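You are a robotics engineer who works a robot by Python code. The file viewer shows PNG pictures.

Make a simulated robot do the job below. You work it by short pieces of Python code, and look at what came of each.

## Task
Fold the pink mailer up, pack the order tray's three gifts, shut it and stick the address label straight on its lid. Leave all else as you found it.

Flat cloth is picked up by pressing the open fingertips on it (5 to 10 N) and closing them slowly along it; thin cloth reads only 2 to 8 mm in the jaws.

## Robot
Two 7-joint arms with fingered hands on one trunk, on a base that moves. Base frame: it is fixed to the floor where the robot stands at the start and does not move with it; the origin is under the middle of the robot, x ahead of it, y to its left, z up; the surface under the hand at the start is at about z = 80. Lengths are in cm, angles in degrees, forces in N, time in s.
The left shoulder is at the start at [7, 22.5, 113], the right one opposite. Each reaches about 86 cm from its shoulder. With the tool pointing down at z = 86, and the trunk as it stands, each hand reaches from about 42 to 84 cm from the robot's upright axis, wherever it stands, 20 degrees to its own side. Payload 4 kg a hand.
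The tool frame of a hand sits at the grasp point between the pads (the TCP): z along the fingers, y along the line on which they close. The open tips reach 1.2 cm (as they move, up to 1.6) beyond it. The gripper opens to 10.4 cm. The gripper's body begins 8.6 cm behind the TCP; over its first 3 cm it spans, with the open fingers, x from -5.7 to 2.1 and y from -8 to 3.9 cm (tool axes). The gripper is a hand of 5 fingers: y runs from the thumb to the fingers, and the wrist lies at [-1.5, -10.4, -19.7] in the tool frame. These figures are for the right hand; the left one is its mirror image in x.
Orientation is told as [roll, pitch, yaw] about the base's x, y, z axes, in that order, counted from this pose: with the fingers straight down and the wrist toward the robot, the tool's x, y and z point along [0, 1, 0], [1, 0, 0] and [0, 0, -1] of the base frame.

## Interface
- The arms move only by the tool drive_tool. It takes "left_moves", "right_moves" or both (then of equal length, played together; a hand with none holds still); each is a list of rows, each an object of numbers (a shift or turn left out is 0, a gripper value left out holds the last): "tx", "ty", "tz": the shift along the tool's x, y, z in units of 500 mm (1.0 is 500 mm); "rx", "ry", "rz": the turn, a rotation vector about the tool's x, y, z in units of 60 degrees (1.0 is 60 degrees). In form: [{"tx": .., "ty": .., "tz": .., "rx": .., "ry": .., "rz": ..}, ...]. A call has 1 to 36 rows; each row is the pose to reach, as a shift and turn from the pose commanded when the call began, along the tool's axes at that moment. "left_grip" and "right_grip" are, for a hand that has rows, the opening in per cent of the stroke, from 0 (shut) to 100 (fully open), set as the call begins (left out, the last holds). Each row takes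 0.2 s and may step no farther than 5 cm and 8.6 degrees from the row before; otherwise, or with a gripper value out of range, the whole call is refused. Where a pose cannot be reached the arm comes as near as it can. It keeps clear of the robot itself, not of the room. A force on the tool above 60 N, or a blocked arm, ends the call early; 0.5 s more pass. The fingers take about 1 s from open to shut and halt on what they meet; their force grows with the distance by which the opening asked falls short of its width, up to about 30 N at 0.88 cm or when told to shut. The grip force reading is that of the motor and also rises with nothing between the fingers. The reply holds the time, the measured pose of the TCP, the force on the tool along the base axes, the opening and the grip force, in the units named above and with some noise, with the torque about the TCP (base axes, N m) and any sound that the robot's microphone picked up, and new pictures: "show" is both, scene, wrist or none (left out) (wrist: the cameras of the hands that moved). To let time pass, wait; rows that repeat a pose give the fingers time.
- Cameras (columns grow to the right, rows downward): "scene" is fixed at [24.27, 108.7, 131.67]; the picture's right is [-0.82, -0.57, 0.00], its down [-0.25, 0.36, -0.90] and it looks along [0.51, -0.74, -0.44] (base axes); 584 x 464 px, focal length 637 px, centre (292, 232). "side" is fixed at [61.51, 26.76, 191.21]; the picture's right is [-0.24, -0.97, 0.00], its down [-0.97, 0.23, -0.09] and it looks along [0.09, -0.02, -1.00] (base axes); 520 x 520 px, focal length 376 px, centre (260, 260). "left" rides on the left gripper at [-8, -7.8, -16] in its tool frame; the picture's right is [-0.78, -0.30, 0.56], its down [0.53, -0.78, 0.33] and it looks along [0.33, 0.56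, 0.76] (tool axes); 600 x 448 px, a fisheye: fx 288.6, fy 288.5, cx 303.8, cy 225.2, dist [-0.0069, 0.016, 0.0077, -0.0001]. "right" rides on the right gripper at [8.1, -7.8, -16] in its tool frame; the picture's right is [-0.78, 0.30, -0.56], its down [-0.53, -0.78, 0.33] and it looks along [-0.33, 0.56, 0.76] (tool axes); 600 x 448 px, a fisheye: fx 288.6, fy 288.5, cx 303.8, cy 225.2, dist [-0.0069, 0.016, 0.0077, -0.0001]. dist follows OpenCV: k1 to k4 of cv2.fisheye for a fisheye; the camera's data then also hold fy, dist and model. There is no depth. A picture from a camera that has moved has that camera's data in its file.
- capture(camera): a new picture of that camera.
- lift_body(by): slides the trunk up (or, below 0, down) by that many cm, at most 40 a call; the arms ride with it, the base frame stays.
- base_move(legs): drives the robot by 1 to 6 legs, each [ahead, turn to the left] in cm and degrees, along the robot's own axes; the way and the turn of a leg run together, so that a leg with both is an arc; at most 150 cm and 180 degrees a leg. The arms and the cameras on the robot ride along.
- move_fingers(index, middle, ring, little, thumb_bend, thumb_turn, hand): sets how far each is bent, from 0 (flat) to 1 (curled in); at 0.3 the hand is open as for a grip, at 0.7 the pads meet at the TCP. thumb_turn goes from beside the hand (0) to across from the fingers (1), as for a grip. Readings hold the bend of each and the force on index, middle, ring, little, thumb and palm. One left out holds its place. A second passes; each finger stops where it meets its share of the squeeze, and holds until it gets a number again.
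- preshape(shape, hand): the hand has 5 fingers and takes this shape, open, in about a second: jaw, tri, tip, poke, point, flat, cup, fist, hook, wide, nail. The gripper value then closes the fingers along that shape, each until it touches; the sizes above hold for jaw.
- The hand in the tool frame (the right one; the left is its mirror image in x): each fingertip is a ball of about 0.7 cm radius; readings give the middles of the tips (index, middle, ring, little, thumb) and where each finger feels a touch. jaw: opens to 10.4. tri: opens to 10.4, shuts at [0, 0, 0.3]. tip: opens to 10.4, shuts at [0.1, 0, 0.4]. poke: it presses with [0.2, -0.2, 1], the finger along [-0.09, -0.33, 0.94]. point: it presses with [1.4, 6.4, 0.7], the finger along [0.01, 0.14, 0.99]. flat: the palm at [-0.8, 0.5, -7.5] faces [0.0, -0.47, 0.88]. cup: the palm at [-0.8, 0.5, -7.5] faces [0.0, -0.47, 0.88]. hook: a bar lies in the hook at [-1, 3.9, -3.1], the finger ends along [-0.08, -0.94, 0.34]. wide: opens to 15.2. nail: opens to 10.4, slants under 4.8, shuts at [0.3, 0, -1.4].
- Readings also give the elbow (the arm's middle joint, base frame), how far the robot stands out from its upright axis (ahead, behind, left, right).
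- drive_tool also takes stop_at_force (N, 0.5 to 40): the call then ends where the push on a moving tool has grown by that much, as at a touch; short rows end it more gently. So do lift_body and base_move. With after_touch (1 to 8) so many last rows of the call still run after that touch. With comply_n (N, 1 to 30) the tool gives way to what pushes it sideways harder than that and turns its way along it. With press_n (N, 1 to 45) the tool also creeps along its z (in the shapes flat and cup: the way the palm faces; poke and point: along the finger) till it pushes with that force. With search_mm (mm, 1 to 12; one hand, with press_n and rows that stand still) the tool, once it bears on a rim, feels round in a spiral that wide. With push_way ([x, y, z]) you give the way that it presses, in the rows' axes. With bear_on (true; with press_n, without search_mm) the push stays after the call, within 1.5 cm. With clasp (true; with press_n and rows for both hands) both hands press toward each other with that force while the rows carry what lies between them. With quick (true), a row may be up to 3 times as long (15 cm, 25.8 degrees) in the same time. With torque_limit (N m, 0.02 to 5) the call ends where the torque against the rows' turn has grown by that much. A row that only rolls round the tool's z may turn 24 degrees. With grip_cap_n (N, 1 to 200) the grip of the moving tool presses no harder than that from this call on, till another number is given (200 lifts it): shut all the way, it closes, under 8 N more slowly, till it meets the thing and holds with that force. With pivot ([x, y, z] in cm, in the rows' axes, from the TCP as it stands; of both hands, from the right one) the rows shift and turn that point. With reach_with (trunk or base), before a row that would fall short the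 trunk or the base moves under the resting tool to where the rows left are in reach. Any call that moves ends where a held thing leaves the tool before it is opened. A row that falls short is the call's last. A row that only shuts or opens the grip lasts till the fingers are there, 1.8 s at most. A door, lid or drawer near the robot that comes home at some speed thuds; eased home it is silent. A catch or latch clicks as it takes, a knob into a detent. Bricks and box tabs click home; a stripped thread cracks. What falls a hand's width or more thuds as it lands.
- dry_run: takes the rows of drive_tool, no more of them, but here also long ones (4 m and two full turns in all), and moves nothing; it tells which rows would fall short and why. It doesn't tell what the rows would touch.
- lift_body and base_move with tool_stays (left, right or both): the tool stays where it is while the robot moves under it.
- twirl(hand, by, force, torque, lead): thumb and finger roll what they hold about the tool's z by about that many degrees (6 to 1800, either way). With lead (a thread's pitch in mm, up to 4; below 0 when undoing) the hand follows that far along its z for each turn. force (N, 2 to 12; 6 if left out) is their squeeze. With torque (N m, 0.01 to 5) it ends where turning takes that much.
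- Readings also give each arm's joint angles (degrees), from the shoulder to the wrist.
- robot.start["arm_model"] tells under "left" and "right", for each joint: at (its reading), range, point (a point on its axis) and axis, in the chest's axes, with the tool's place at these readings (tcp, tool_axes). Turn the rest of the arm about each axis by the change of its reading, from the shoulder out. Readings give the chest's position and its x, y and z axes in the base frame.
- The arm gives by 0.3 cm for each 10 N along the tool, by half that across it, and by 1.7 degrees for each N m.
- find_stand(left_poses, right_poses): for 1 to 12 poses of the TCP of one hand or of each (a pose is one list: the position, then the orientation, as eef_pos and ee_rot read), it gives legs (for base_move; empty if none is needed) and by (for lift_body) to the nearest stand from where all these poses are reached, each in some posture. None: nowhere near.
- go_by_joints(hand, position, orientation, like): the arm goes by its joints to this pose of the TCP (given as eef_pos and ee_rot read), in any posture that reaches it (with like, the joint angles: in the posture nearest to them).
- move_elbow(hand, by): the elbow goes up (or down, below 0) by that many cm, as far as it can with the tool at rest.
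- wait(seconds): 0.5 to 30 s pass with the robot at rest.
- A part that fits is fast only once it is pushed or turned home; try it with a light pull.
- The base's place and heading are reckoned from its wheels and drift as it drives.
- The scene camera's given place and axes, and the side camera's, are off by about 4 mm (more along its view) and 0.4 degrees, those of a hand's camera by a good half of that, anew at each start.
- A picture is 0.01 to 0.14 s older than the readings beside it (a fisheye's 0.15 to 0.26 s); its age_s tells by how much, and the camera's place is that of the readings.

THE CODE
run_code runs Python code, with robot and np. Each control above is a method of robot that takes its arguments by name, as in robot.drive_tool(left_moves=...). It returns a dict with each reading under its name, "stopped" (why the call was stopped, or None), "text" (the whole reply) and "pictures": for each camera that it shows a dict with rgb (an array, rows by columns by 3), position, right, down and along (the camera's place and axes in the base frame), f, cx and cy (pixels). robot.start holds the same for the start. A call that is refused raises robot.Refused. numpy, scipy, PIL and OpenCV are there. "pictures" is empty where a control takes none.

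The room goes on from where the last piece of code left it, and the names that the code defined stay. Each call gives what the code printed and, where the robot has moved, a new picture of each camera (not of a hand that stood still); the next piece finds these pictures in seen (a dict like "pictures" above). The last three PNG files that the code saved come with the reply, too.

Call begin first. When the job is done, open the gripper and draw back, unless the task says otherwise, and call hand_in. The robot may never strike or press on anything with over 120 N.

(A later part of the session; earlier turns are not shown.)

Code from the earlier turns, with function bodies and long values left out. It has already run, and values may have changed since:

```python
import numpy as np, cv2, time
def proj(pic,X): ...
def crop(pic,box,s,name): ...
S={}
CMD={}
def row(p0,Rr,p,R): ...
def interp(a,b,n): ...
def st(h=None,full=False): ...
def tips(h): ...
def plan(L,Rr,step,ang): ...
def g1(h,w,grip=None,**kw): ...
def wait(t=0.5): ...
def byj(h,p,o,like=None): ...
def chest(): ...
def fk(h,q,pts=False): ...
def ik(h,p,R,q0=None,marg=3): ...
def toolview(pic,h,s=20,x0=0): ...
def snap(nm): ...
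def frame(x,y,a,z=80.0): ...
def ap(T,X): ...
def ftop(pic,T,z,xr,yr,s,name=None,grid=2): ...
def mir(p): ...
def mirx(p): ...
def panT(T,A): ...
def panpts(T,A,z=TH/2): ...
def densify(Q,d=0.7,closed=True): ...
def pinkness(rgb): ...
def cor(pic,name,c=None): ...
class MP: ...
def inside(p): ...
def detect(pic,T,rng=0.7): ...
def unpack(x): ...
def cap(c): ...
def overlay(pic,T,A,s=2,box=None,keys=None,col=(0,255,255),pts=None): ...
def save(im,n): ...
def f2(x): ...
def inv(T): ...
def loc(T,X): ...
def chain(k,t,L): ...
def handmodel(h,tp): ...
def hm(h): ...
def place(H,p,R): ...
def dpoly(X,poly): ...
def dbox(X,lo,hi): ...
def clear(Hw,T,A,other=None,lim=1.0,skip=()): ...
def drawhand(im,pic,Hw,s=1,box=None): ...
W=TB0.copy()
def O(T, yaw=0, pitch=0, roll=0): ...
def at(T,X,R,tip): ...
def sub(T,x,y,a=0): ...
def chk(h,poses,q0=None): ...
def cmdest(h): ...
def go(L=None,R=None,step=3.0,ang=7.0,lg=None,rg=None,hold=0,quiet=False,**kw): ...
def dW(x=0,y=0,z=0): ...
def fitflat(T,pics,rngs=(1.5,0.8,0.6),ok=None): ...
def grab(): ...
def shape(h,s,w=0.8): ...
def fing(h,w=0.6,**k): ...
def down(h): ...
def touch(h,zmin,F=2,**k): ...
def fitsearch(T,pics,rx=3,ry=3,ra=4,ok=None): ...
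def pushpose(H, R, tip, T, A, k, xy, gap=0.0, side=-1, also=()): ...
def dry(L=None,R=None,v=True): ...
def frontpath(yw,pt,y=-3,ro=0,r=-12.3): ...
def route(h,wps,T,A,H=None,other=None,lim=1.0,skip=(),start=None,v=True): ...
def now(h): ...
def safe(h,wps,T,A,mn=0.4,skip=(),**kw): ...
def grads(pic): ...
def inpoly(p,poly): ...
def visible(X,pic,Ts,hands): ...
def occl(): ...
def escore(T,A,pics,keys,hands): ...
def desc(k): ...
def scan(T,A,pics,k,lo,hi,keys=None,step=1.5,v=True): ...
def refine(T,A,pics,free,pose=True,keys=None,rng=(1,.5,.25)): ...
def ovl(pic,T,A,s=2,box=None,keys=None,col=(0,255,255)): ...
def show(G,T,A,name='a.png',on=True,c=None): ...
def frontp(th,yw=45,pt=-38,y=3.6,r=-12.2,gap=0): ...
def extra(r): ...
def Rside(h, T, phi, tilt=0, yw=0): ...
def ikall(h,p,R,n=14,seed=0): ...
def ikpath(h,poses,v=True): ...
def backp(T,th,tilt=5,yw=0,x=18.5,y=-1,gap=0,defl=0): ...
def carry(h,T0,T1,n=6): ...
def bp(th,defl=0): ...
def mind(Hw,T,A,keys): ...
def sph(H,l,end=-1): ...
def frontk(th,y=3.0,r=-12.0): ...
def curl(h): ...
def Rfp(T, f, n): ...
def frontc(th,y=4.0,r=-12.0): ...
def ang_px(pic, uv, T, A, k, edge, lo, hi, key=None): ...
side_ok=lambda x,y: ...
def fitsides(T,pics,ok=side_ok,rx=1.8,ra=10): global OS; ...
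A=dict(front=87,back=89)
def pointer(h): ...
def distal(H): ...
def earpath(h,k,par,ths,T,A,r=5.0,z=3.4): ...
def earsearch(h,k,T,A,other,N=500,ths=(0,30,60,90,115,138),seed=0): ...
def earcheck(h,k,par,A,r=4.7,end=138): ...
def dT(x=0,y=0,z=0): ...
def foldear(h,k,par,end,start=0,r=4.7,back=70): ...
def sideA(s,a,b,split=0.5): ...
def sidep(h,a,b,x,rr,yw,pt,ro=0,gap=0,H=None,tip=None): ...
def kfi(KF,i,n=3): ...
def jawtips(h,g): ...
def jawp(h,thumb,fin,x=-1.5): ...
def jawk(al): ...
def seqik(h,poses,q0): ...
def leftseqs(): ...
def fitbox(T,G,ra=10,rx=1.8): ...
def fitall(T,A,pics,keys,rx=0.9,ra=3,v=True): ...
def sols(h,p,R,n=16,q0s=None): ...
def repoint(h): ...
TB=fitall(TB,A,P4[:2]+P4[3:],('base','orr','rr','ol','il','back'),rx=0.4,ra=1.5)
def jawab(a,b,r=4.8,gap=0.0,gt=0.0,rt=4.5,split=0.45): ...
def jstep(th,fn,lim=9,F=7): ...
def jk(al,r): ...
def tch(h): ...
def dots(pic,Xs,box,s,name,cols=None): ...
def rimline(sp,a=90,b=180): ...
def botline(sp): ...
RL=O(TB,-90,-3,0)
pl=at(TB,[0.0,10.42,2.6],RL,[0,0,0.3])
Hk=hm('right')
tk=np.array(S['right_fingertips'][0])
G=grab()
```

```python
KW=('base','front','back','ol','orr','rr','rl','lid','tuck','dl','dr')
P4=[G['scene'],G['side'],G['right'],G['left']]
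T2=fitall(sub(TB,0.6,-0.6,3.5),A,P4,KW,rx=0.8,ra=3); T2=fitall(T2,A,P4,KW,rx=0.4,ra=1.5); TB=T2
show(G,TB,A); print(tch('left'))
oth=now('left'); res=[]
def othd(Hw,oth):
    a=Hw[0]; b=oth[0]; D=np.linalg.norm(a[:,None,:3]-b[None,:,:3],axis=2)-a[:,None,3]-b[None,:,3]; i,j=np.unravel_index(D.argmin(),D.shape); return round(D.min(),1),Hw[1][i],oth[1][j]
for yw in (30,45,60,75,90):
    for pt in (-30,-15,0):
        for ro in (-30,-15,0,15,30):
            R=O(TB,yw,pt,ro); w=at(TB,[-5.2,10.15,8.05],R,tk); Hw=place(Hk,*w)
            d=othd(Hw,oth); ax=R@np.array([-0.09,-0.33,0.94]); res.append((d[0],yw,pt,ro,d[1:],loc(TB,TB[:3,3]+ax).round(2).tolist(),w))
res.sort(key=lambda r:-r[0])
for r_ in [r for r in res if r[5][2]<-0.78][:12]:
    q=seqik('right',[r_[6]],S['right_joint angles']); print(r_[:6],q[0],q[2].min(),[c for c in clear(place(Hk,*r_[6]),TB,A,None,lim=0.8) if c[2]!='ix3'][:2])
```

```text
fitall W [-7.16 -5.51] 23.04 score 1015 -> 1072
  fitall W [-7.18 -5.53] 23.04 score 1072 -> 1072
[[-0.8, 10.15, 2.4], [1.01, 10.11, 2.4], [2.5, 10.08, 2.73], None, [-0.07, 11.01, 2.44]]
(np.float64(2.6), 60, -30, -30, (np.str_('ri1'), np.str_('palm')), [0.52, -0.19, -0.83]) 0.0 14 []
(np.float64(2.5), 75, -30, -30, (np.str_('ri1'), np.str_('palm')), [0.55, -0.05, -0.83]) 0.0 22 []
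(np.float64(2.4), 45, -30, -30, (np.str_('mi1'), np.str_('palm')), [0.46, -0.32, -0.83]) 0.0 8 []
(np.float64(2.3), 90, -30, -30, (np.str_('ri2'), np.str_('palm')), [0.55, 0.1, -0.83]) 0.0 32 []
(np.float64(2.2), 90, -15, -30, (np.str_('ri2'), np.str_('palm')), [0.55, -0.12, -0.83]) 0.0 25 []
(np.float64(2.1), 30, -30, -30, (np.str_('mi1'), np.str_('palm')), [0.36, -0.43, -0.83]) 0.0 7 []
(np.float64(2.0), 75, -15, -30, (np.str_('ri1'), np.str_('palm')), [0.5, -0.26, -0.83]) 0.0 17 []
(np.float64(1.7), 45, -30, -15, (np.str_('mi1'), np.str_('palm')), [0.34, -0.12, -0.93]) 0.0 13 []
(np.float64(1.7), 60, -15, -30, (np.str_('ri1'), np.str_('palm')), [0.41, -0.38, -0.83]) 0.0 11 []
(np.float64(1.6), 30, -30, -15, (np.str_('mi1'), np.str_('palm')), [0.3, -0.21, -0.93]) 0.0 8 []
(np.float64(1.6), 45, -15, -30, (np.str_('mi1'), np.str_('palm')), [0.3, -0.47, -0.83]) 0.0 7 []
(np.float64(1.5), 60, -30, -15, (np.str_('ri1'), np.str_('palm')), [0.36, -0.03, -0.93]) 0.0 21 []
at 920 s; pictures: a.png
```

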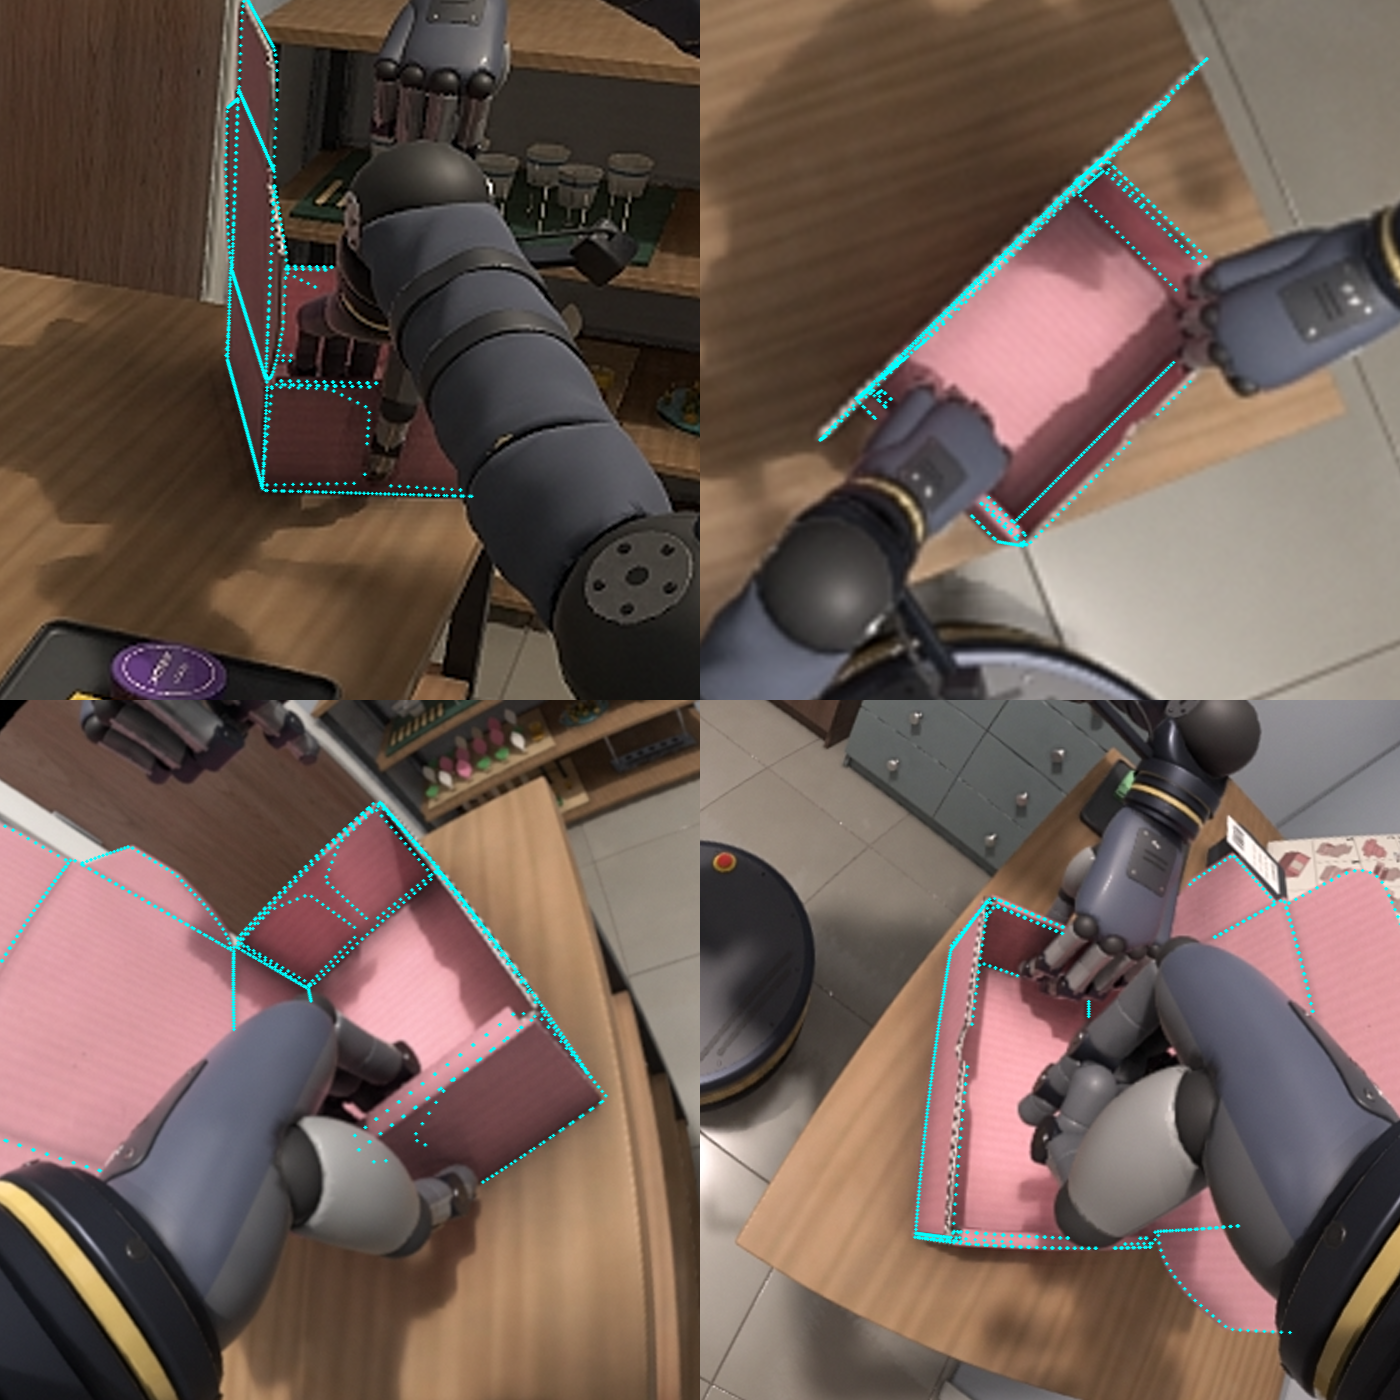

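```python
Rk=O(TB,72,-35,-22)
wk=lambda z,y=10.15,x=-5.2: at(TB,[x,y,z],Rk,tk)
print(othd(place(Hk,*wk(8.05)),now('left')))
safe('right',[wk(13,0,-7),wk(11,8,-6.2),wk(8.9)],TB,A,step=1.5,ang=5,stop_at_force=4,mn=0.4)
wait(0.5); G=grab()
tp=tips('right')[0]; print(loc(TB,tp))
a=dots(G['left'],[rimline(0.5),tp[None]],(290,140,400,250),7,None); 
u=proj(G['right'],tp[None])[0].astype(int); b=dots(G['right'],[rimline(0.5),tp[None]],(u[0]-55,u[1]-55,u[0]+55,u[1]+55),7,None); save(np.hstack([a,b]),'a.png')
```

```text
(np.float64(2.1), np.str_('ri1'), np.str_('palm'))
  route r {'il': (0.9, 'ix3', 2), 'rl': (0.9, 'ix3', 2), 'other': (2.55, 'ri2', 2)}
R p [53.38  2.84 88.9 ] rpy [-21.9 -35.  102.8] F [ 0.8 -0.2  0.1] w 0.02 ff [0.0, 0.0, 0.1, 0.0, 0.1, 0.0] j [  9  32 -22 119  88 -55 -69]
[-5.06 10.01  8.72]
at 927 s; pictures: scene, right, side, a.png
```

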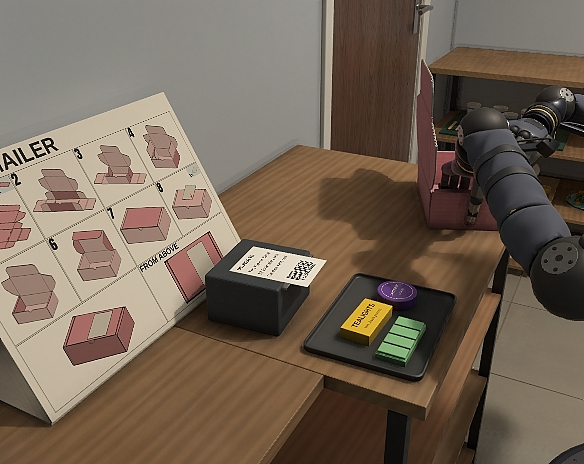

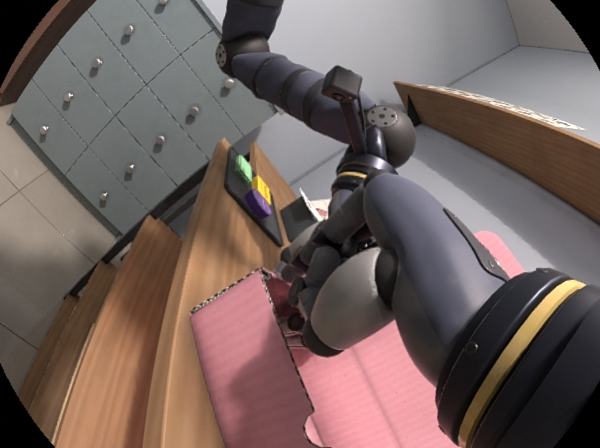

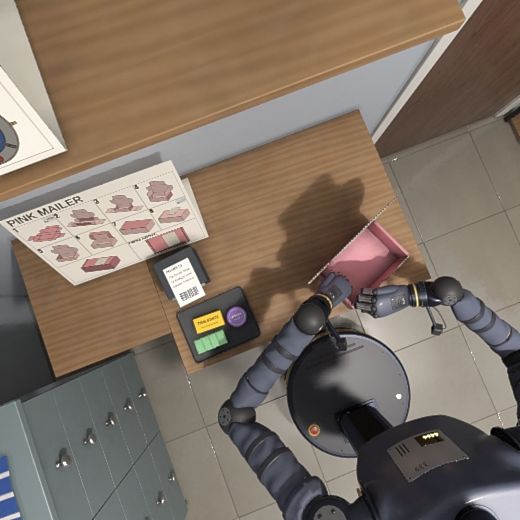

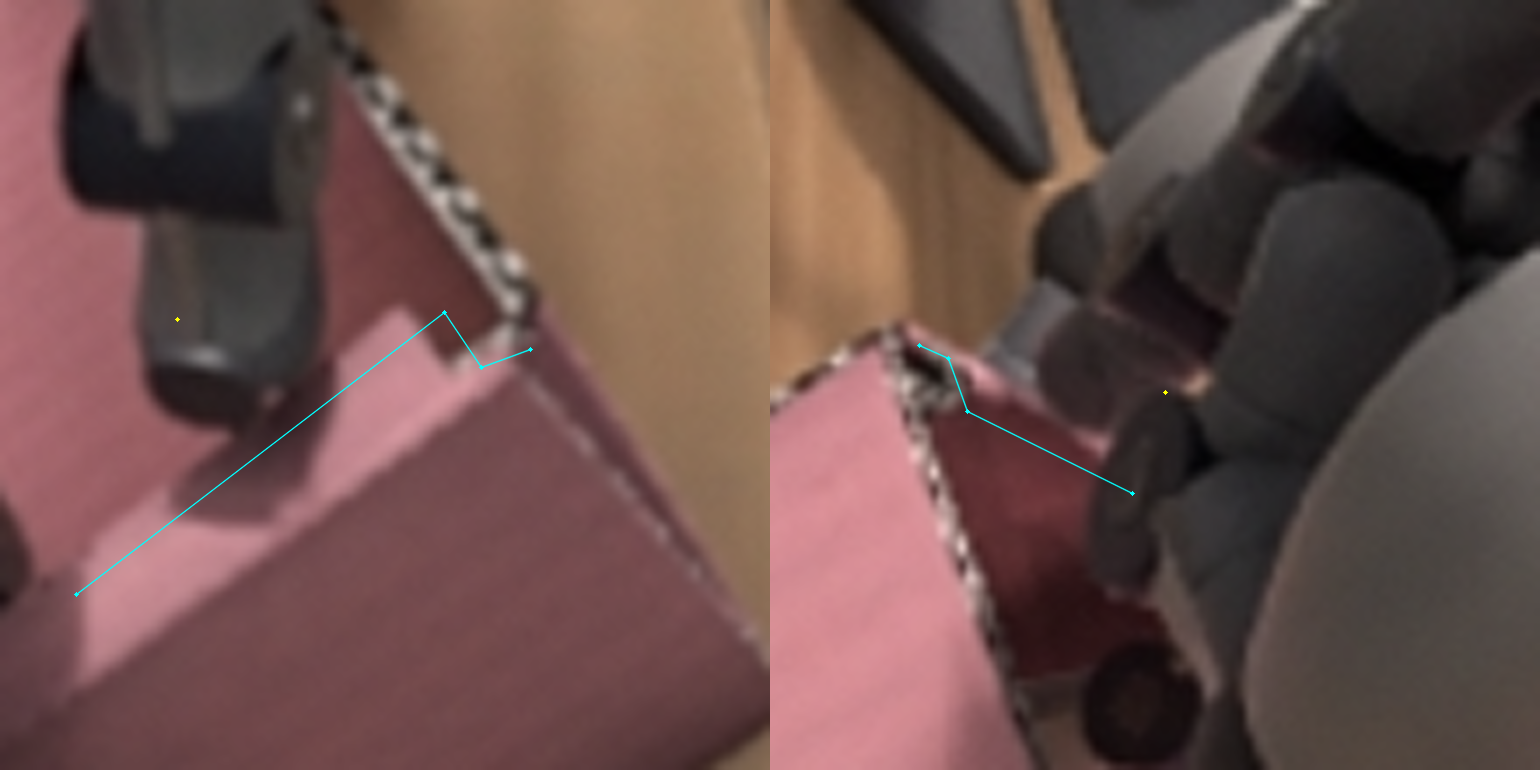

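```python
r=g1('right',wk(7.4,10.05,-4.9),step=0.12,stop_at_force=2.5)
r=g1('right',(CMD['right'][0]-[0,0,0.1],None),step=0.1,hold=2)
print(tch('right'),loc(TB,tips('right')[0]),tch('left'),S['left_force'])
G=grab(); tp=tips('right')[0]
a=dots(G['left'],[rimline(0.5),tp[None]],(290,140,400,250),7,None); 
u=proj(G['right'],tp[None])[0].astype(int); b=dots(G['right'],[rimline(0.5),tp[None]],(u[0]-55,u[1]-55,u[0]+55,u[1]+55),7,None); save(np.hstack([a,b]),'a.png')
```

```text
>> stopped in row 7 (right hand): the force on the tool changed by as much as was asked
R p [53.32  2.73 88.25] rpy [-21.9 -35.  102.8] F [0.  0.2 1.2] w 0.02 ff [1.5, 0.0, 0.0, 0.1, 0.0, 0.1] j [  8  32 -22 118  88 -55 -70]
R p [53.27  2.69 88.41] rpy [-21.8 -35.1 102.7] F [-0.4 -1.7  2.3] w 0.02 ff [3.1, 0.1, 0.0, 0.0, 0.1, 0.0] j [  8  32 -22 118  88 -55 -70]
[[-5.18, 10.44, 7.65], None, None, None, None] [-5.25  9.85  8.08] [[-0.78, 10.27, 2.36], [0.99, 10.22, 2.4], None, None, [-0.08, 11.13, 2.51]] [1.5, 0.7, 0.7]
at 930 s; pictures: scene, right, side, a.png
```

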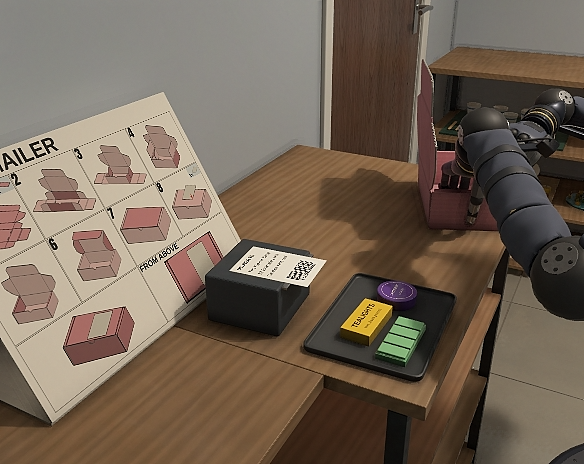

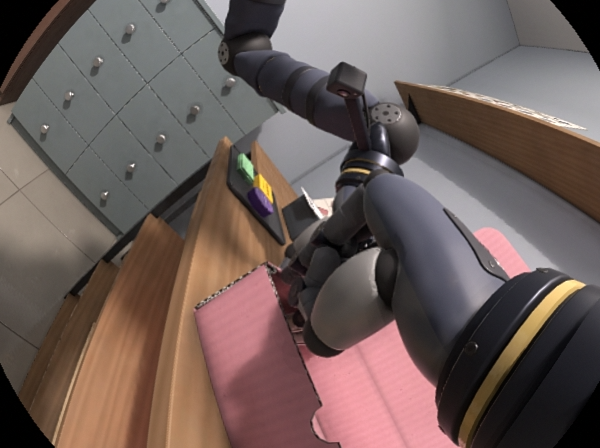

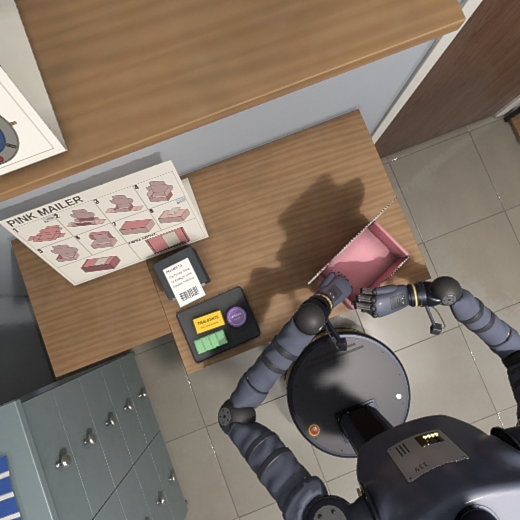

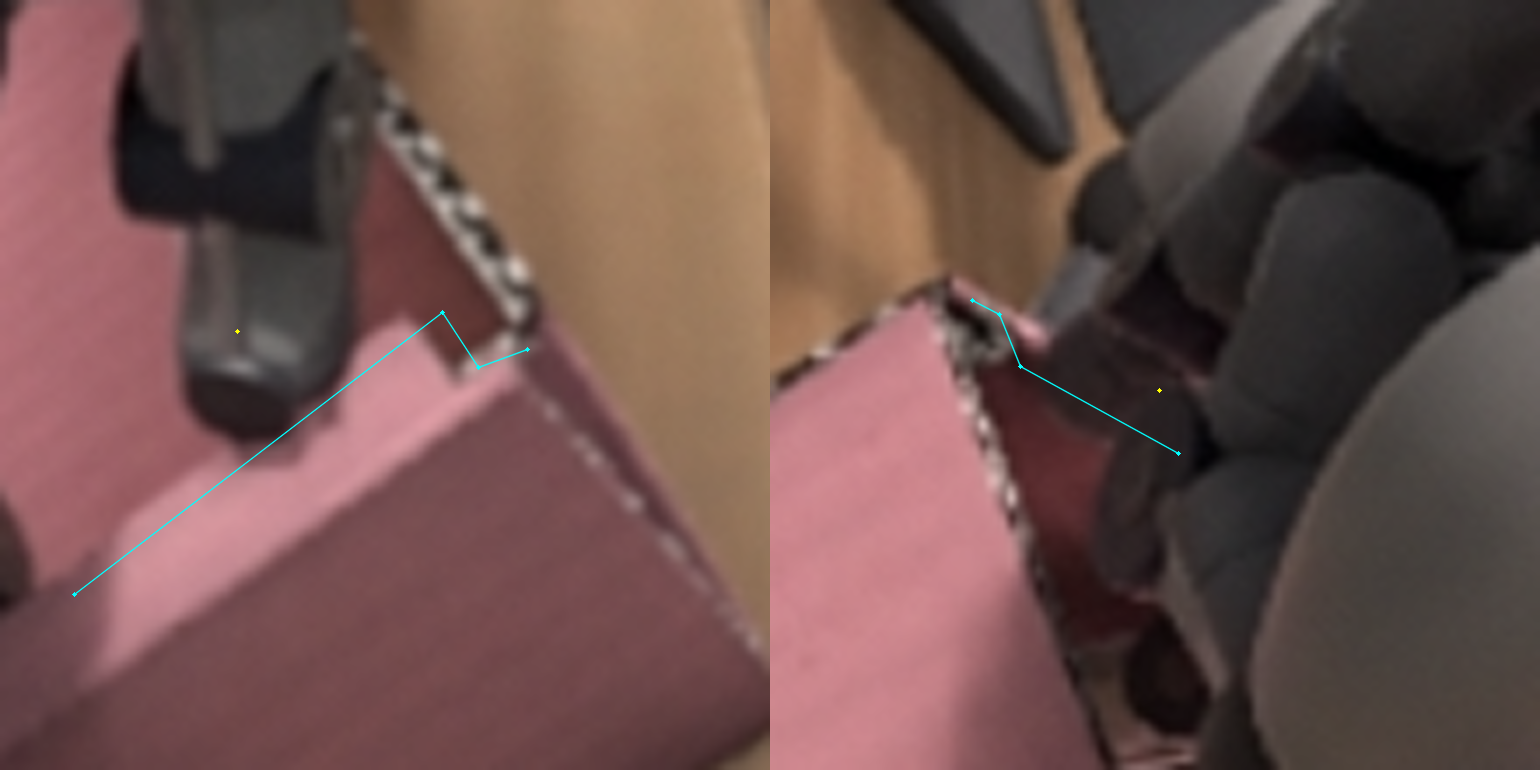

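```python
g1('right',(CMD['right'][0]+dT(0,0,0.8),None),step=0.3,quiet=True)
g1('right',(CMD['right'][0]+dT(0,0.5,0),None),step=0.3,quiet=True)
r=g1('right',(CMD['right'][0]+dT(0,0,-1.2),None),step=0.1,stop_at_force=2.5)
S.pop('heard',None)
for i in range(5):
    r=g1('right',(CMD['right'][0]-[0,0,0.18],None),step=0.09,hold=1)
    print('    ',tch('right')[0],loc(TB,tips('right')[0]).round(2),tch('left')[0],S['left_force'],S['right_bend'][0])
    if 'heard' in S or S['right_force'][2]>16: break
G=grab(); tp=tips('right')[0]
a=dots(G['left'],[rimline(0.5),tp[None]],(290,140,400,250),7,'a.png')
```

```text
>> stopped in row 8 (right hand): the force on the tool changed by as much as was asked
R p [52.96  3.29 88.54] rpy [-21.9 -35.  102.8] F [ 0.5 -0.4  1.2] w 0.02 ff [1.4, 0.0, 0.1, 0.0, 0.1, 0.1] j [  8  32 -23 119  87 -54 -69]
R p [53.02  3.28 88.16] rpy [-21.9 -35.1 102.7] F [-1.2  1.2  1.7] w 0.02 ff [2.0, 0.0, 0.1, 0.1, 0.0, 0.1] j [  8  31 -23 118  87 -54 -69]
     [-5.2, 10.47, 7.5] [-5.03 10.77  7.86] [-0.82, 10.17, 2.4] [0.4, -0.1, 0.6] 0.7
R p [52.98  3.15 88.19] rpy [-21.9 -35.1 102.7] F [-0.7  2.3  4.5] w 0.02 ff [3.8, 0.0, 0.0, 0.1, 0.0, 0.0] j [  8  31 -23 118  87 -54 -70]
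     [-5.12, 10.45, 7.65] [-5.18 10.67  8.02] [-0.69, 10.24, 2.44] [0.3, 0.1, 0.2] 0.7
R p [52.98  3.47 88.27] rpy [-21.9 -35.3 102.7] F [-0.8  4.4  6.9] w 0.02 ff [7.8, 0.0, 0.1, 0.0, 0.1, 0.0] j [  8  31 -23 118  87 -54 -70]
     [-5.14, 10.61, 7.6] [-5.11 10.63  7.98] [-0.73, 10.14, 2.35] [1.0, -1.6, 0.3] 0.7
R p [53.07  3.17 88.19] rpy [-22.2 -35.4 102.9] F [-1.8  3.   8.5] w 0.02 ff [9.2, 0.0, 0.1, 0.1, 0.0, 0.0] j [  8  31 -23 118  88 -54 -70]
     [-5.04, 10.34, 7.53] [-5.15 10.47  7.94] [-0.8, 10.14, 2.38] [0.6, -1.3, -0.3] 0.7
R p [52.91  3.34 88.14] rpy [-22.2 -35.5 102.9] F [ 0.   1.9 10. ] w 0.02 ff [11.4, 0.1, 0.0, 0.0, 0.0, 0.0] j [  8  31 -23 118  88 -54 -71]
     [-5.09, 10.69, 7.51] [-5.14 10.93  7.93] [-0.79, 10.2, 2.47] [0.6, -0.7, -1.0] 0.7
at 939 s; pictures: scene, right, side, a.png
```

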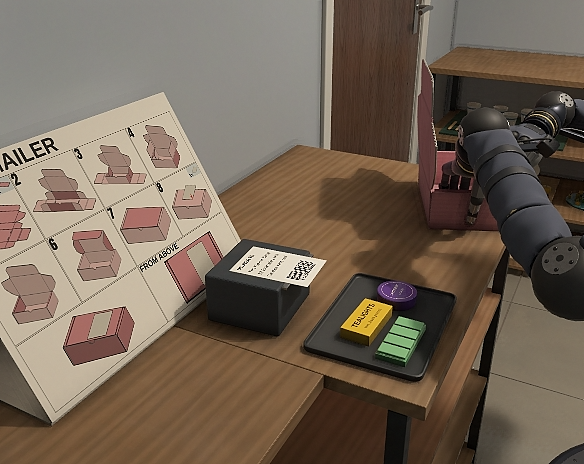

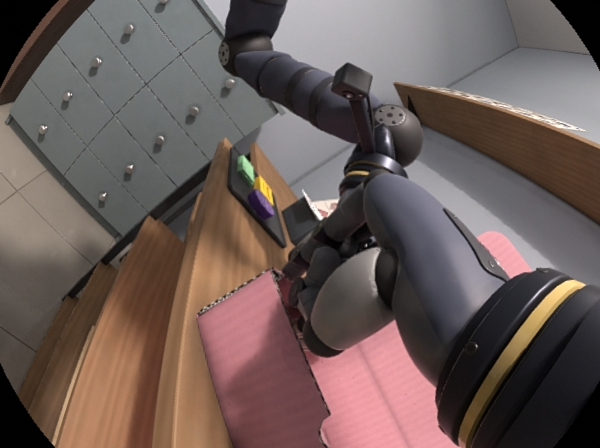

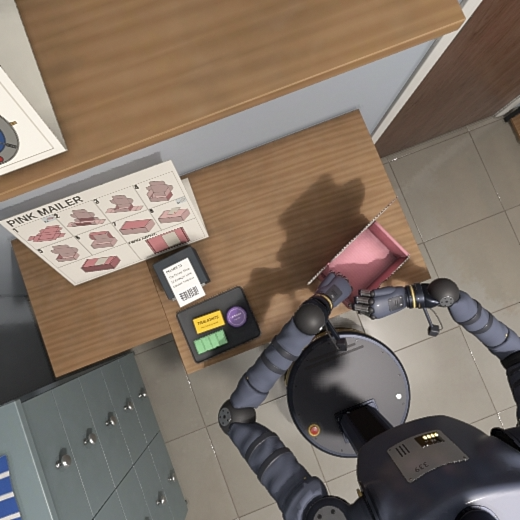

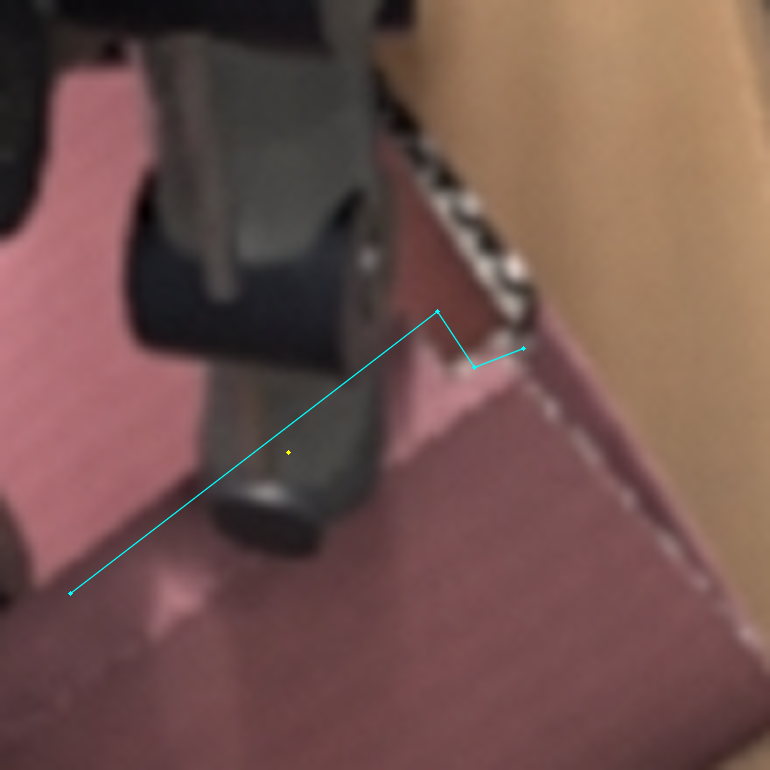

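```python
for g in (12,16,21):
    r=g1('left',(None,None),grip=g,hold=3); print('    ',tch('left'),S['right_force'])
    if 'heard' in S: break
```

```text
L p [57.07  6.25 82.76] rpy [ -0.2  -3.1 -62.8] F [ 0.4 -0.2 -0.6] w 1.24 ff [0.4, 0.6, 0.0, 0.0, 0.1, 0.0] j [ 40  27 -54 106  57 -67 -12]
     [None, [0.9, 9.99, 2.51], None, None, None] [0.7, 5.0, 12.0]
   >> heard: click, click
L p [57.09  6.24 82.78] rpy [ -0.2  -3.1 -62.8] F [ 0.7 -0.3 -1.1] w 1.53 ff [0.2, 0.1, 0.1, 0.1, 0.0, 0.0] j [ 40  27 -54 106  57 -67 -12]
     [None, [0.91, 9.97, 2.53], None, None, None] [-0.8, 1.4, 11.2]
at 941 s; pictures: scene, left, side
```

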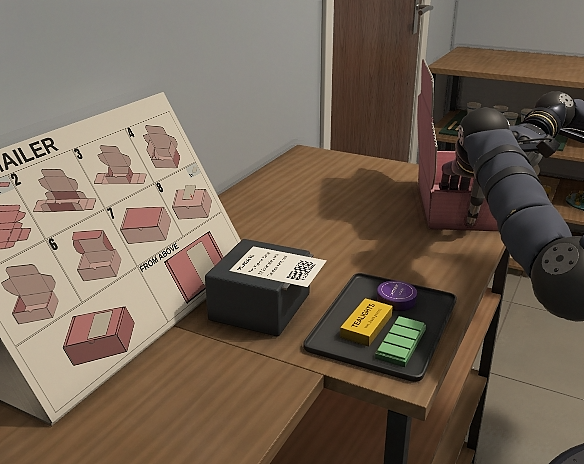

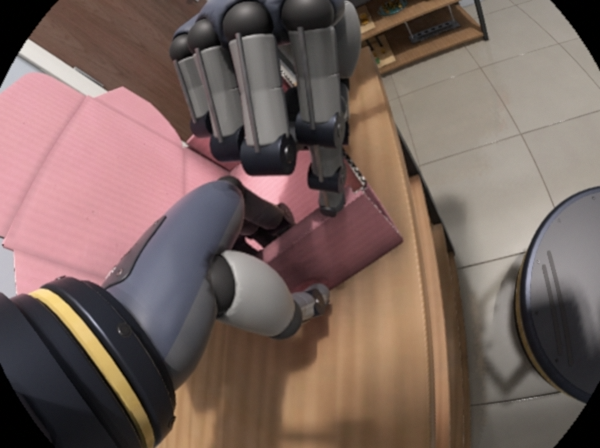

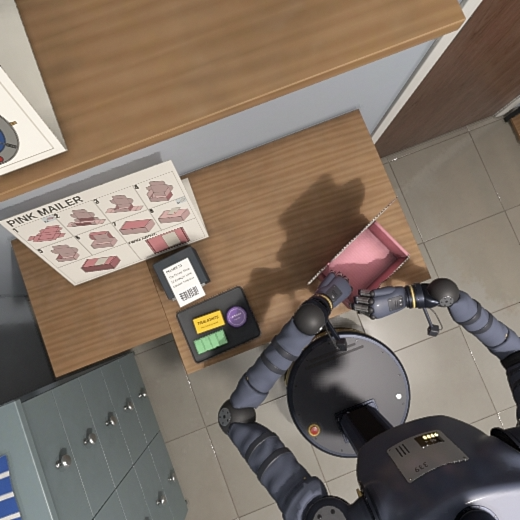

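```python
S.pop('heard',None)
g1('right',(CMD['right'][0]+dT(0,0,2.5),None),step=0.4)
safe('right',[wk(12,6,-7),(ap(TB,[-8,-10,16]),O(TB,60,0,0))],TB,A,step=1.5,ang=5,stop_at_force=5,mn=0.3)
r=g1('left',(None,None),grip=26,hold=4); print(tch('left'))
r=g1('left',(None,None),grip=40,hold=4); print(tch('left'))
G=grab(); show(G,TB,A); crop(G['right'],(200,80,420,300),4.5,'b.png')
```

```text
R p [52.97  3.13 90.08] rpy [-21.8 -35.  102.7] F [-0.3 -0.4 -0.8] w 0.02 ff [0.0, 0.0, 0.0, 0.0, 0.0, 0.0] j [ 10  32 -23 120  87 -55 -66]
  route r {'other': (2.95, 'ix3', 0)}
R p [ 61.01 -15.57  95.89] rpy [ 0.2  0.3 90.8] F [ 0.2 -0.5 -0.2] w 0.02 ff [0.1, 0.0, 0.1, 0.0, 0.0, 0.0] j [ 44  49 -27 105  93 -92 -42]
L p [57.    6.24 82.85] rpy [ -0.2  -3.1 -62.6] F [-0.3  0.   1.1] w 2.64 ff [0.0, 0.0, 0.0, 0.0, 0.0, 0.0] j [ 40  27 -54 106  57 -67 -11]
[None, [0.84, 10.02, 2.6], None, None, None]
L p [56.99  6.23 82.85] rpy [ -0.2  -3.1 -62.7] F [1.2 0.2 0.1] w 4.11 ff [0.0, 0.0, 0.0, 0.0, 0.0, 0.1] j [ 40  27 -54 106  57 -67 -11]
[None, [0.82, 10.02, 2.6], None, None, None]
at 956 s; pictures: scene, right, left, side, a.png, b.png
```

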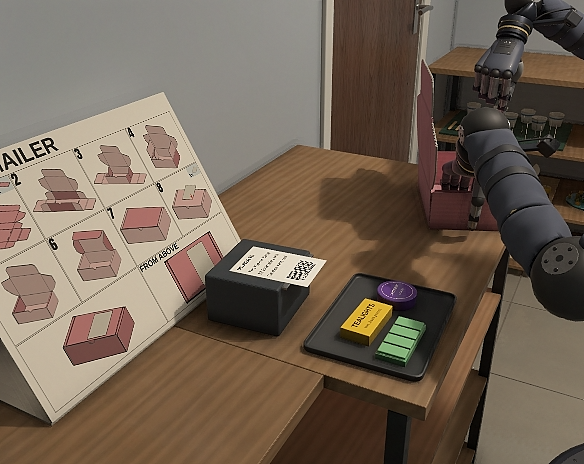

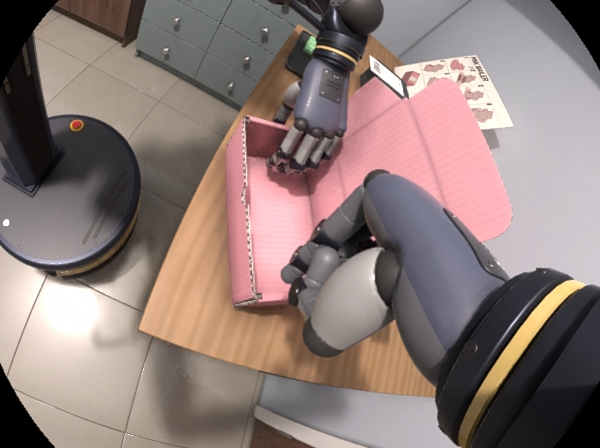

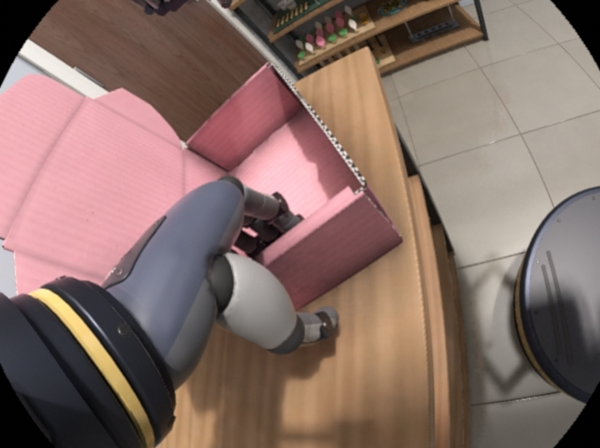

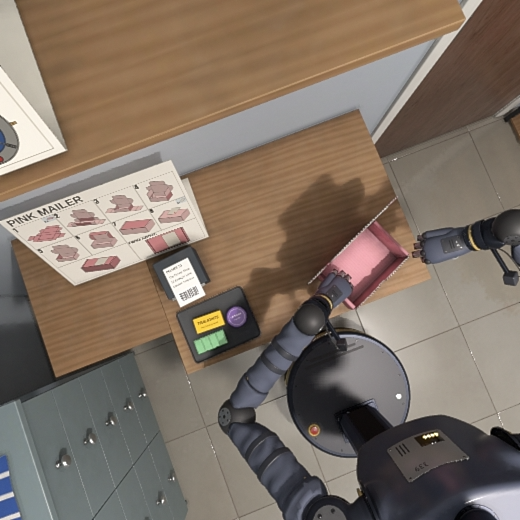

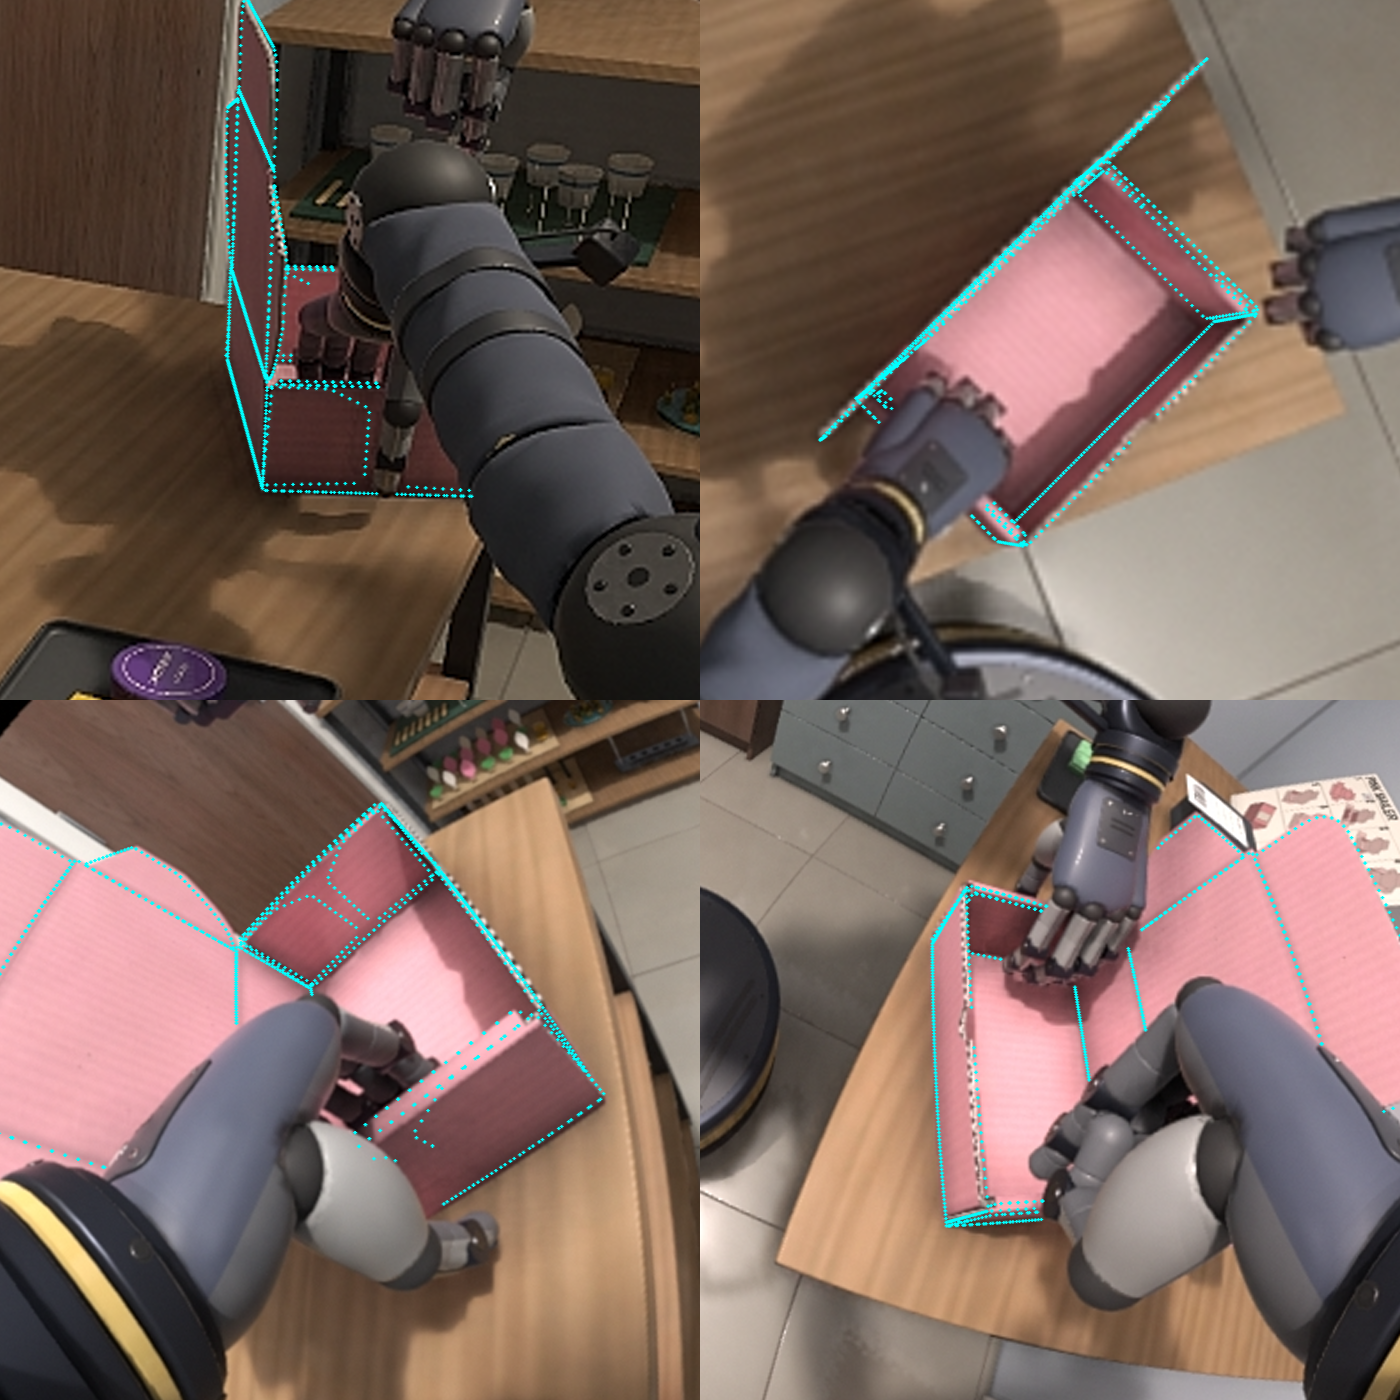

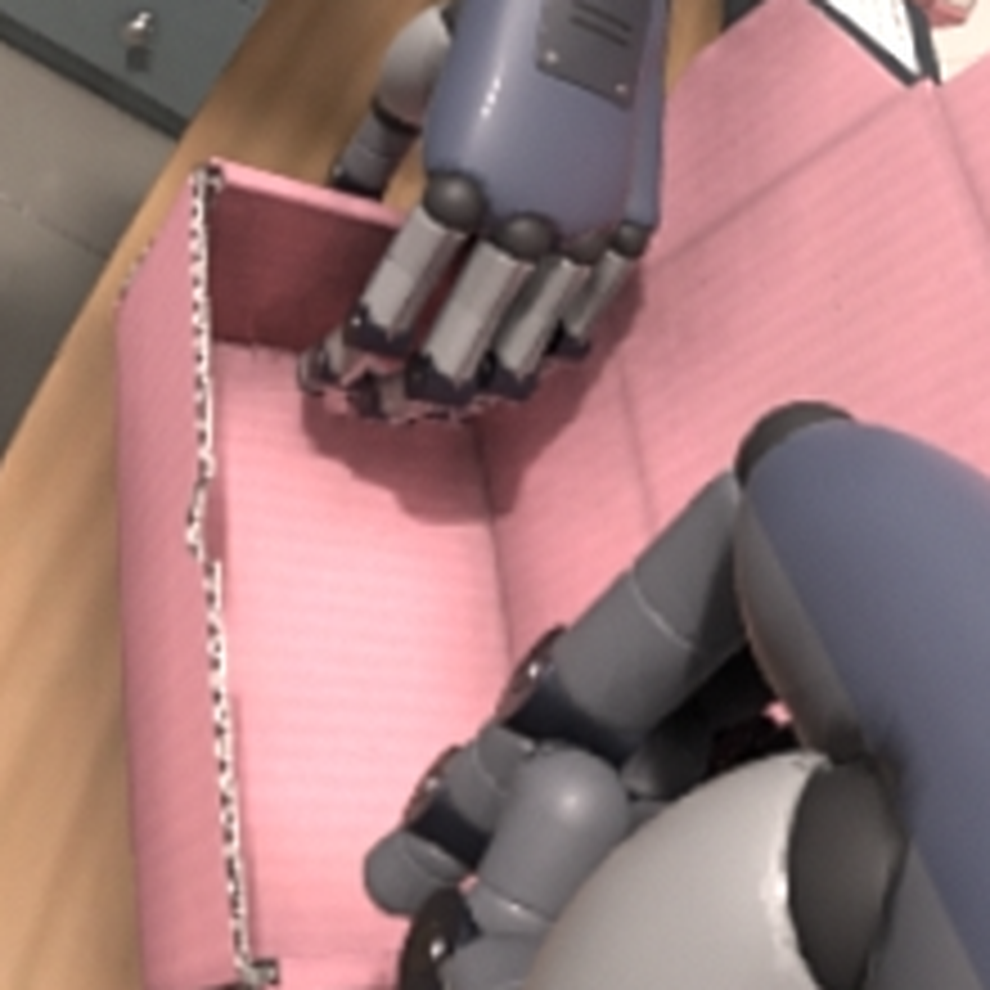

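```python
A['front']=87; A['back']=87
g1('left',(ap(TB,[-0.6,10.5,3.4]),O(TB,-90,0,0)),step=0.4,stop_at_force=4)
g1('left',(None,None),grip=0,hold=6,grip_cap_n=15)
G=grab(); P4=[G['scene'],G['side'],G['right'],G['left']]
TB=fitall(TB,A,P4,KW,rx=0.8,ra=3)
T1=sub(W,-3,4,5); wp=carry('left',TB,T1,6); print(dry(L=wp))
for i in (2,4,6):
    M=inv(TB)@T1; T=sub(TB,M[0,3]*i/6,M[1,3]*i/6,np.degrees(np.arctan2(M[1,0],M[0,0]))*i/6); print(clear(now('right'),T,A,None,lim=3)[:3])
g1('left',wp,step=0.8,ang=2.5,stop_at_force=8)
g1('left',(None,None),grip=36,hold=4,grip_cap_n=200)
g1('left',(CMD['left'][0]+[0,0,8],None),step=1.5,stop_at_force=5)
G=grab(); P4=[G['scene'],G['side'],G['right'],G['left']]
TB=fitall(T1,A,P4,KW,rx=1.0,ra=4); show(G,TB,A)
```

```text
L p [56.9   5.79 83.48] rpy [  0.1   0.1 -59. ] F [-0.7 -0.5  0.3] w 4.11 ff [0.0, 0.0, 0.1, 0.1, 0.0, 0.0] j [ 42  25 -55 108  52 -72  -4]
L p [56.9   5.81 83.45] rpy [  0.   -0.1 -59.1] F [-0.2  0.9  0.7] w 0.19 ff [9.5, 3.3, 2.4, 0.1, 14.8, 0.0] j [ 42  25 -55 108  53 -71  -4]
  fitall W [-6.61 -5.02] 26.41 score 490 -> 623
  dry: every row is in reach
True
[]
[]
[]
L p [62.72 16.84 83.44] rpy [  0.    0.  -80.7] F [0.1 0.2 0. ] w 0.17 ff [10.0, 1.9, 3.4, 0.7, 16.1, 0.0] j [ 49  31 -50  86  82 -76 -50]
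L p [62.71 16.84 83.43] rpy [  0.    0.  -80.7] F [-0.4 -0.8  0.8] w 3.49 ff [0.0, 0.0, 0.0, 0.0, 0.0, 0.1] j [ 49  31 -50  86  82 -76 -50]
L p [62.75 16.82 91.38] rpy [  0.    0.  -80.7] F [-1.2  0.9 -0.7] w 3.49 ff [0.0, 0.1, 0.0, 0.0, 0.1, 0.0] j [ 55  31 -47  90  85 -83 -43]
  fitall W [-2.71  4.1 ] 8.0 score 808 -> 1028
at 971 s; pictures: scene, left, side, a.png
```

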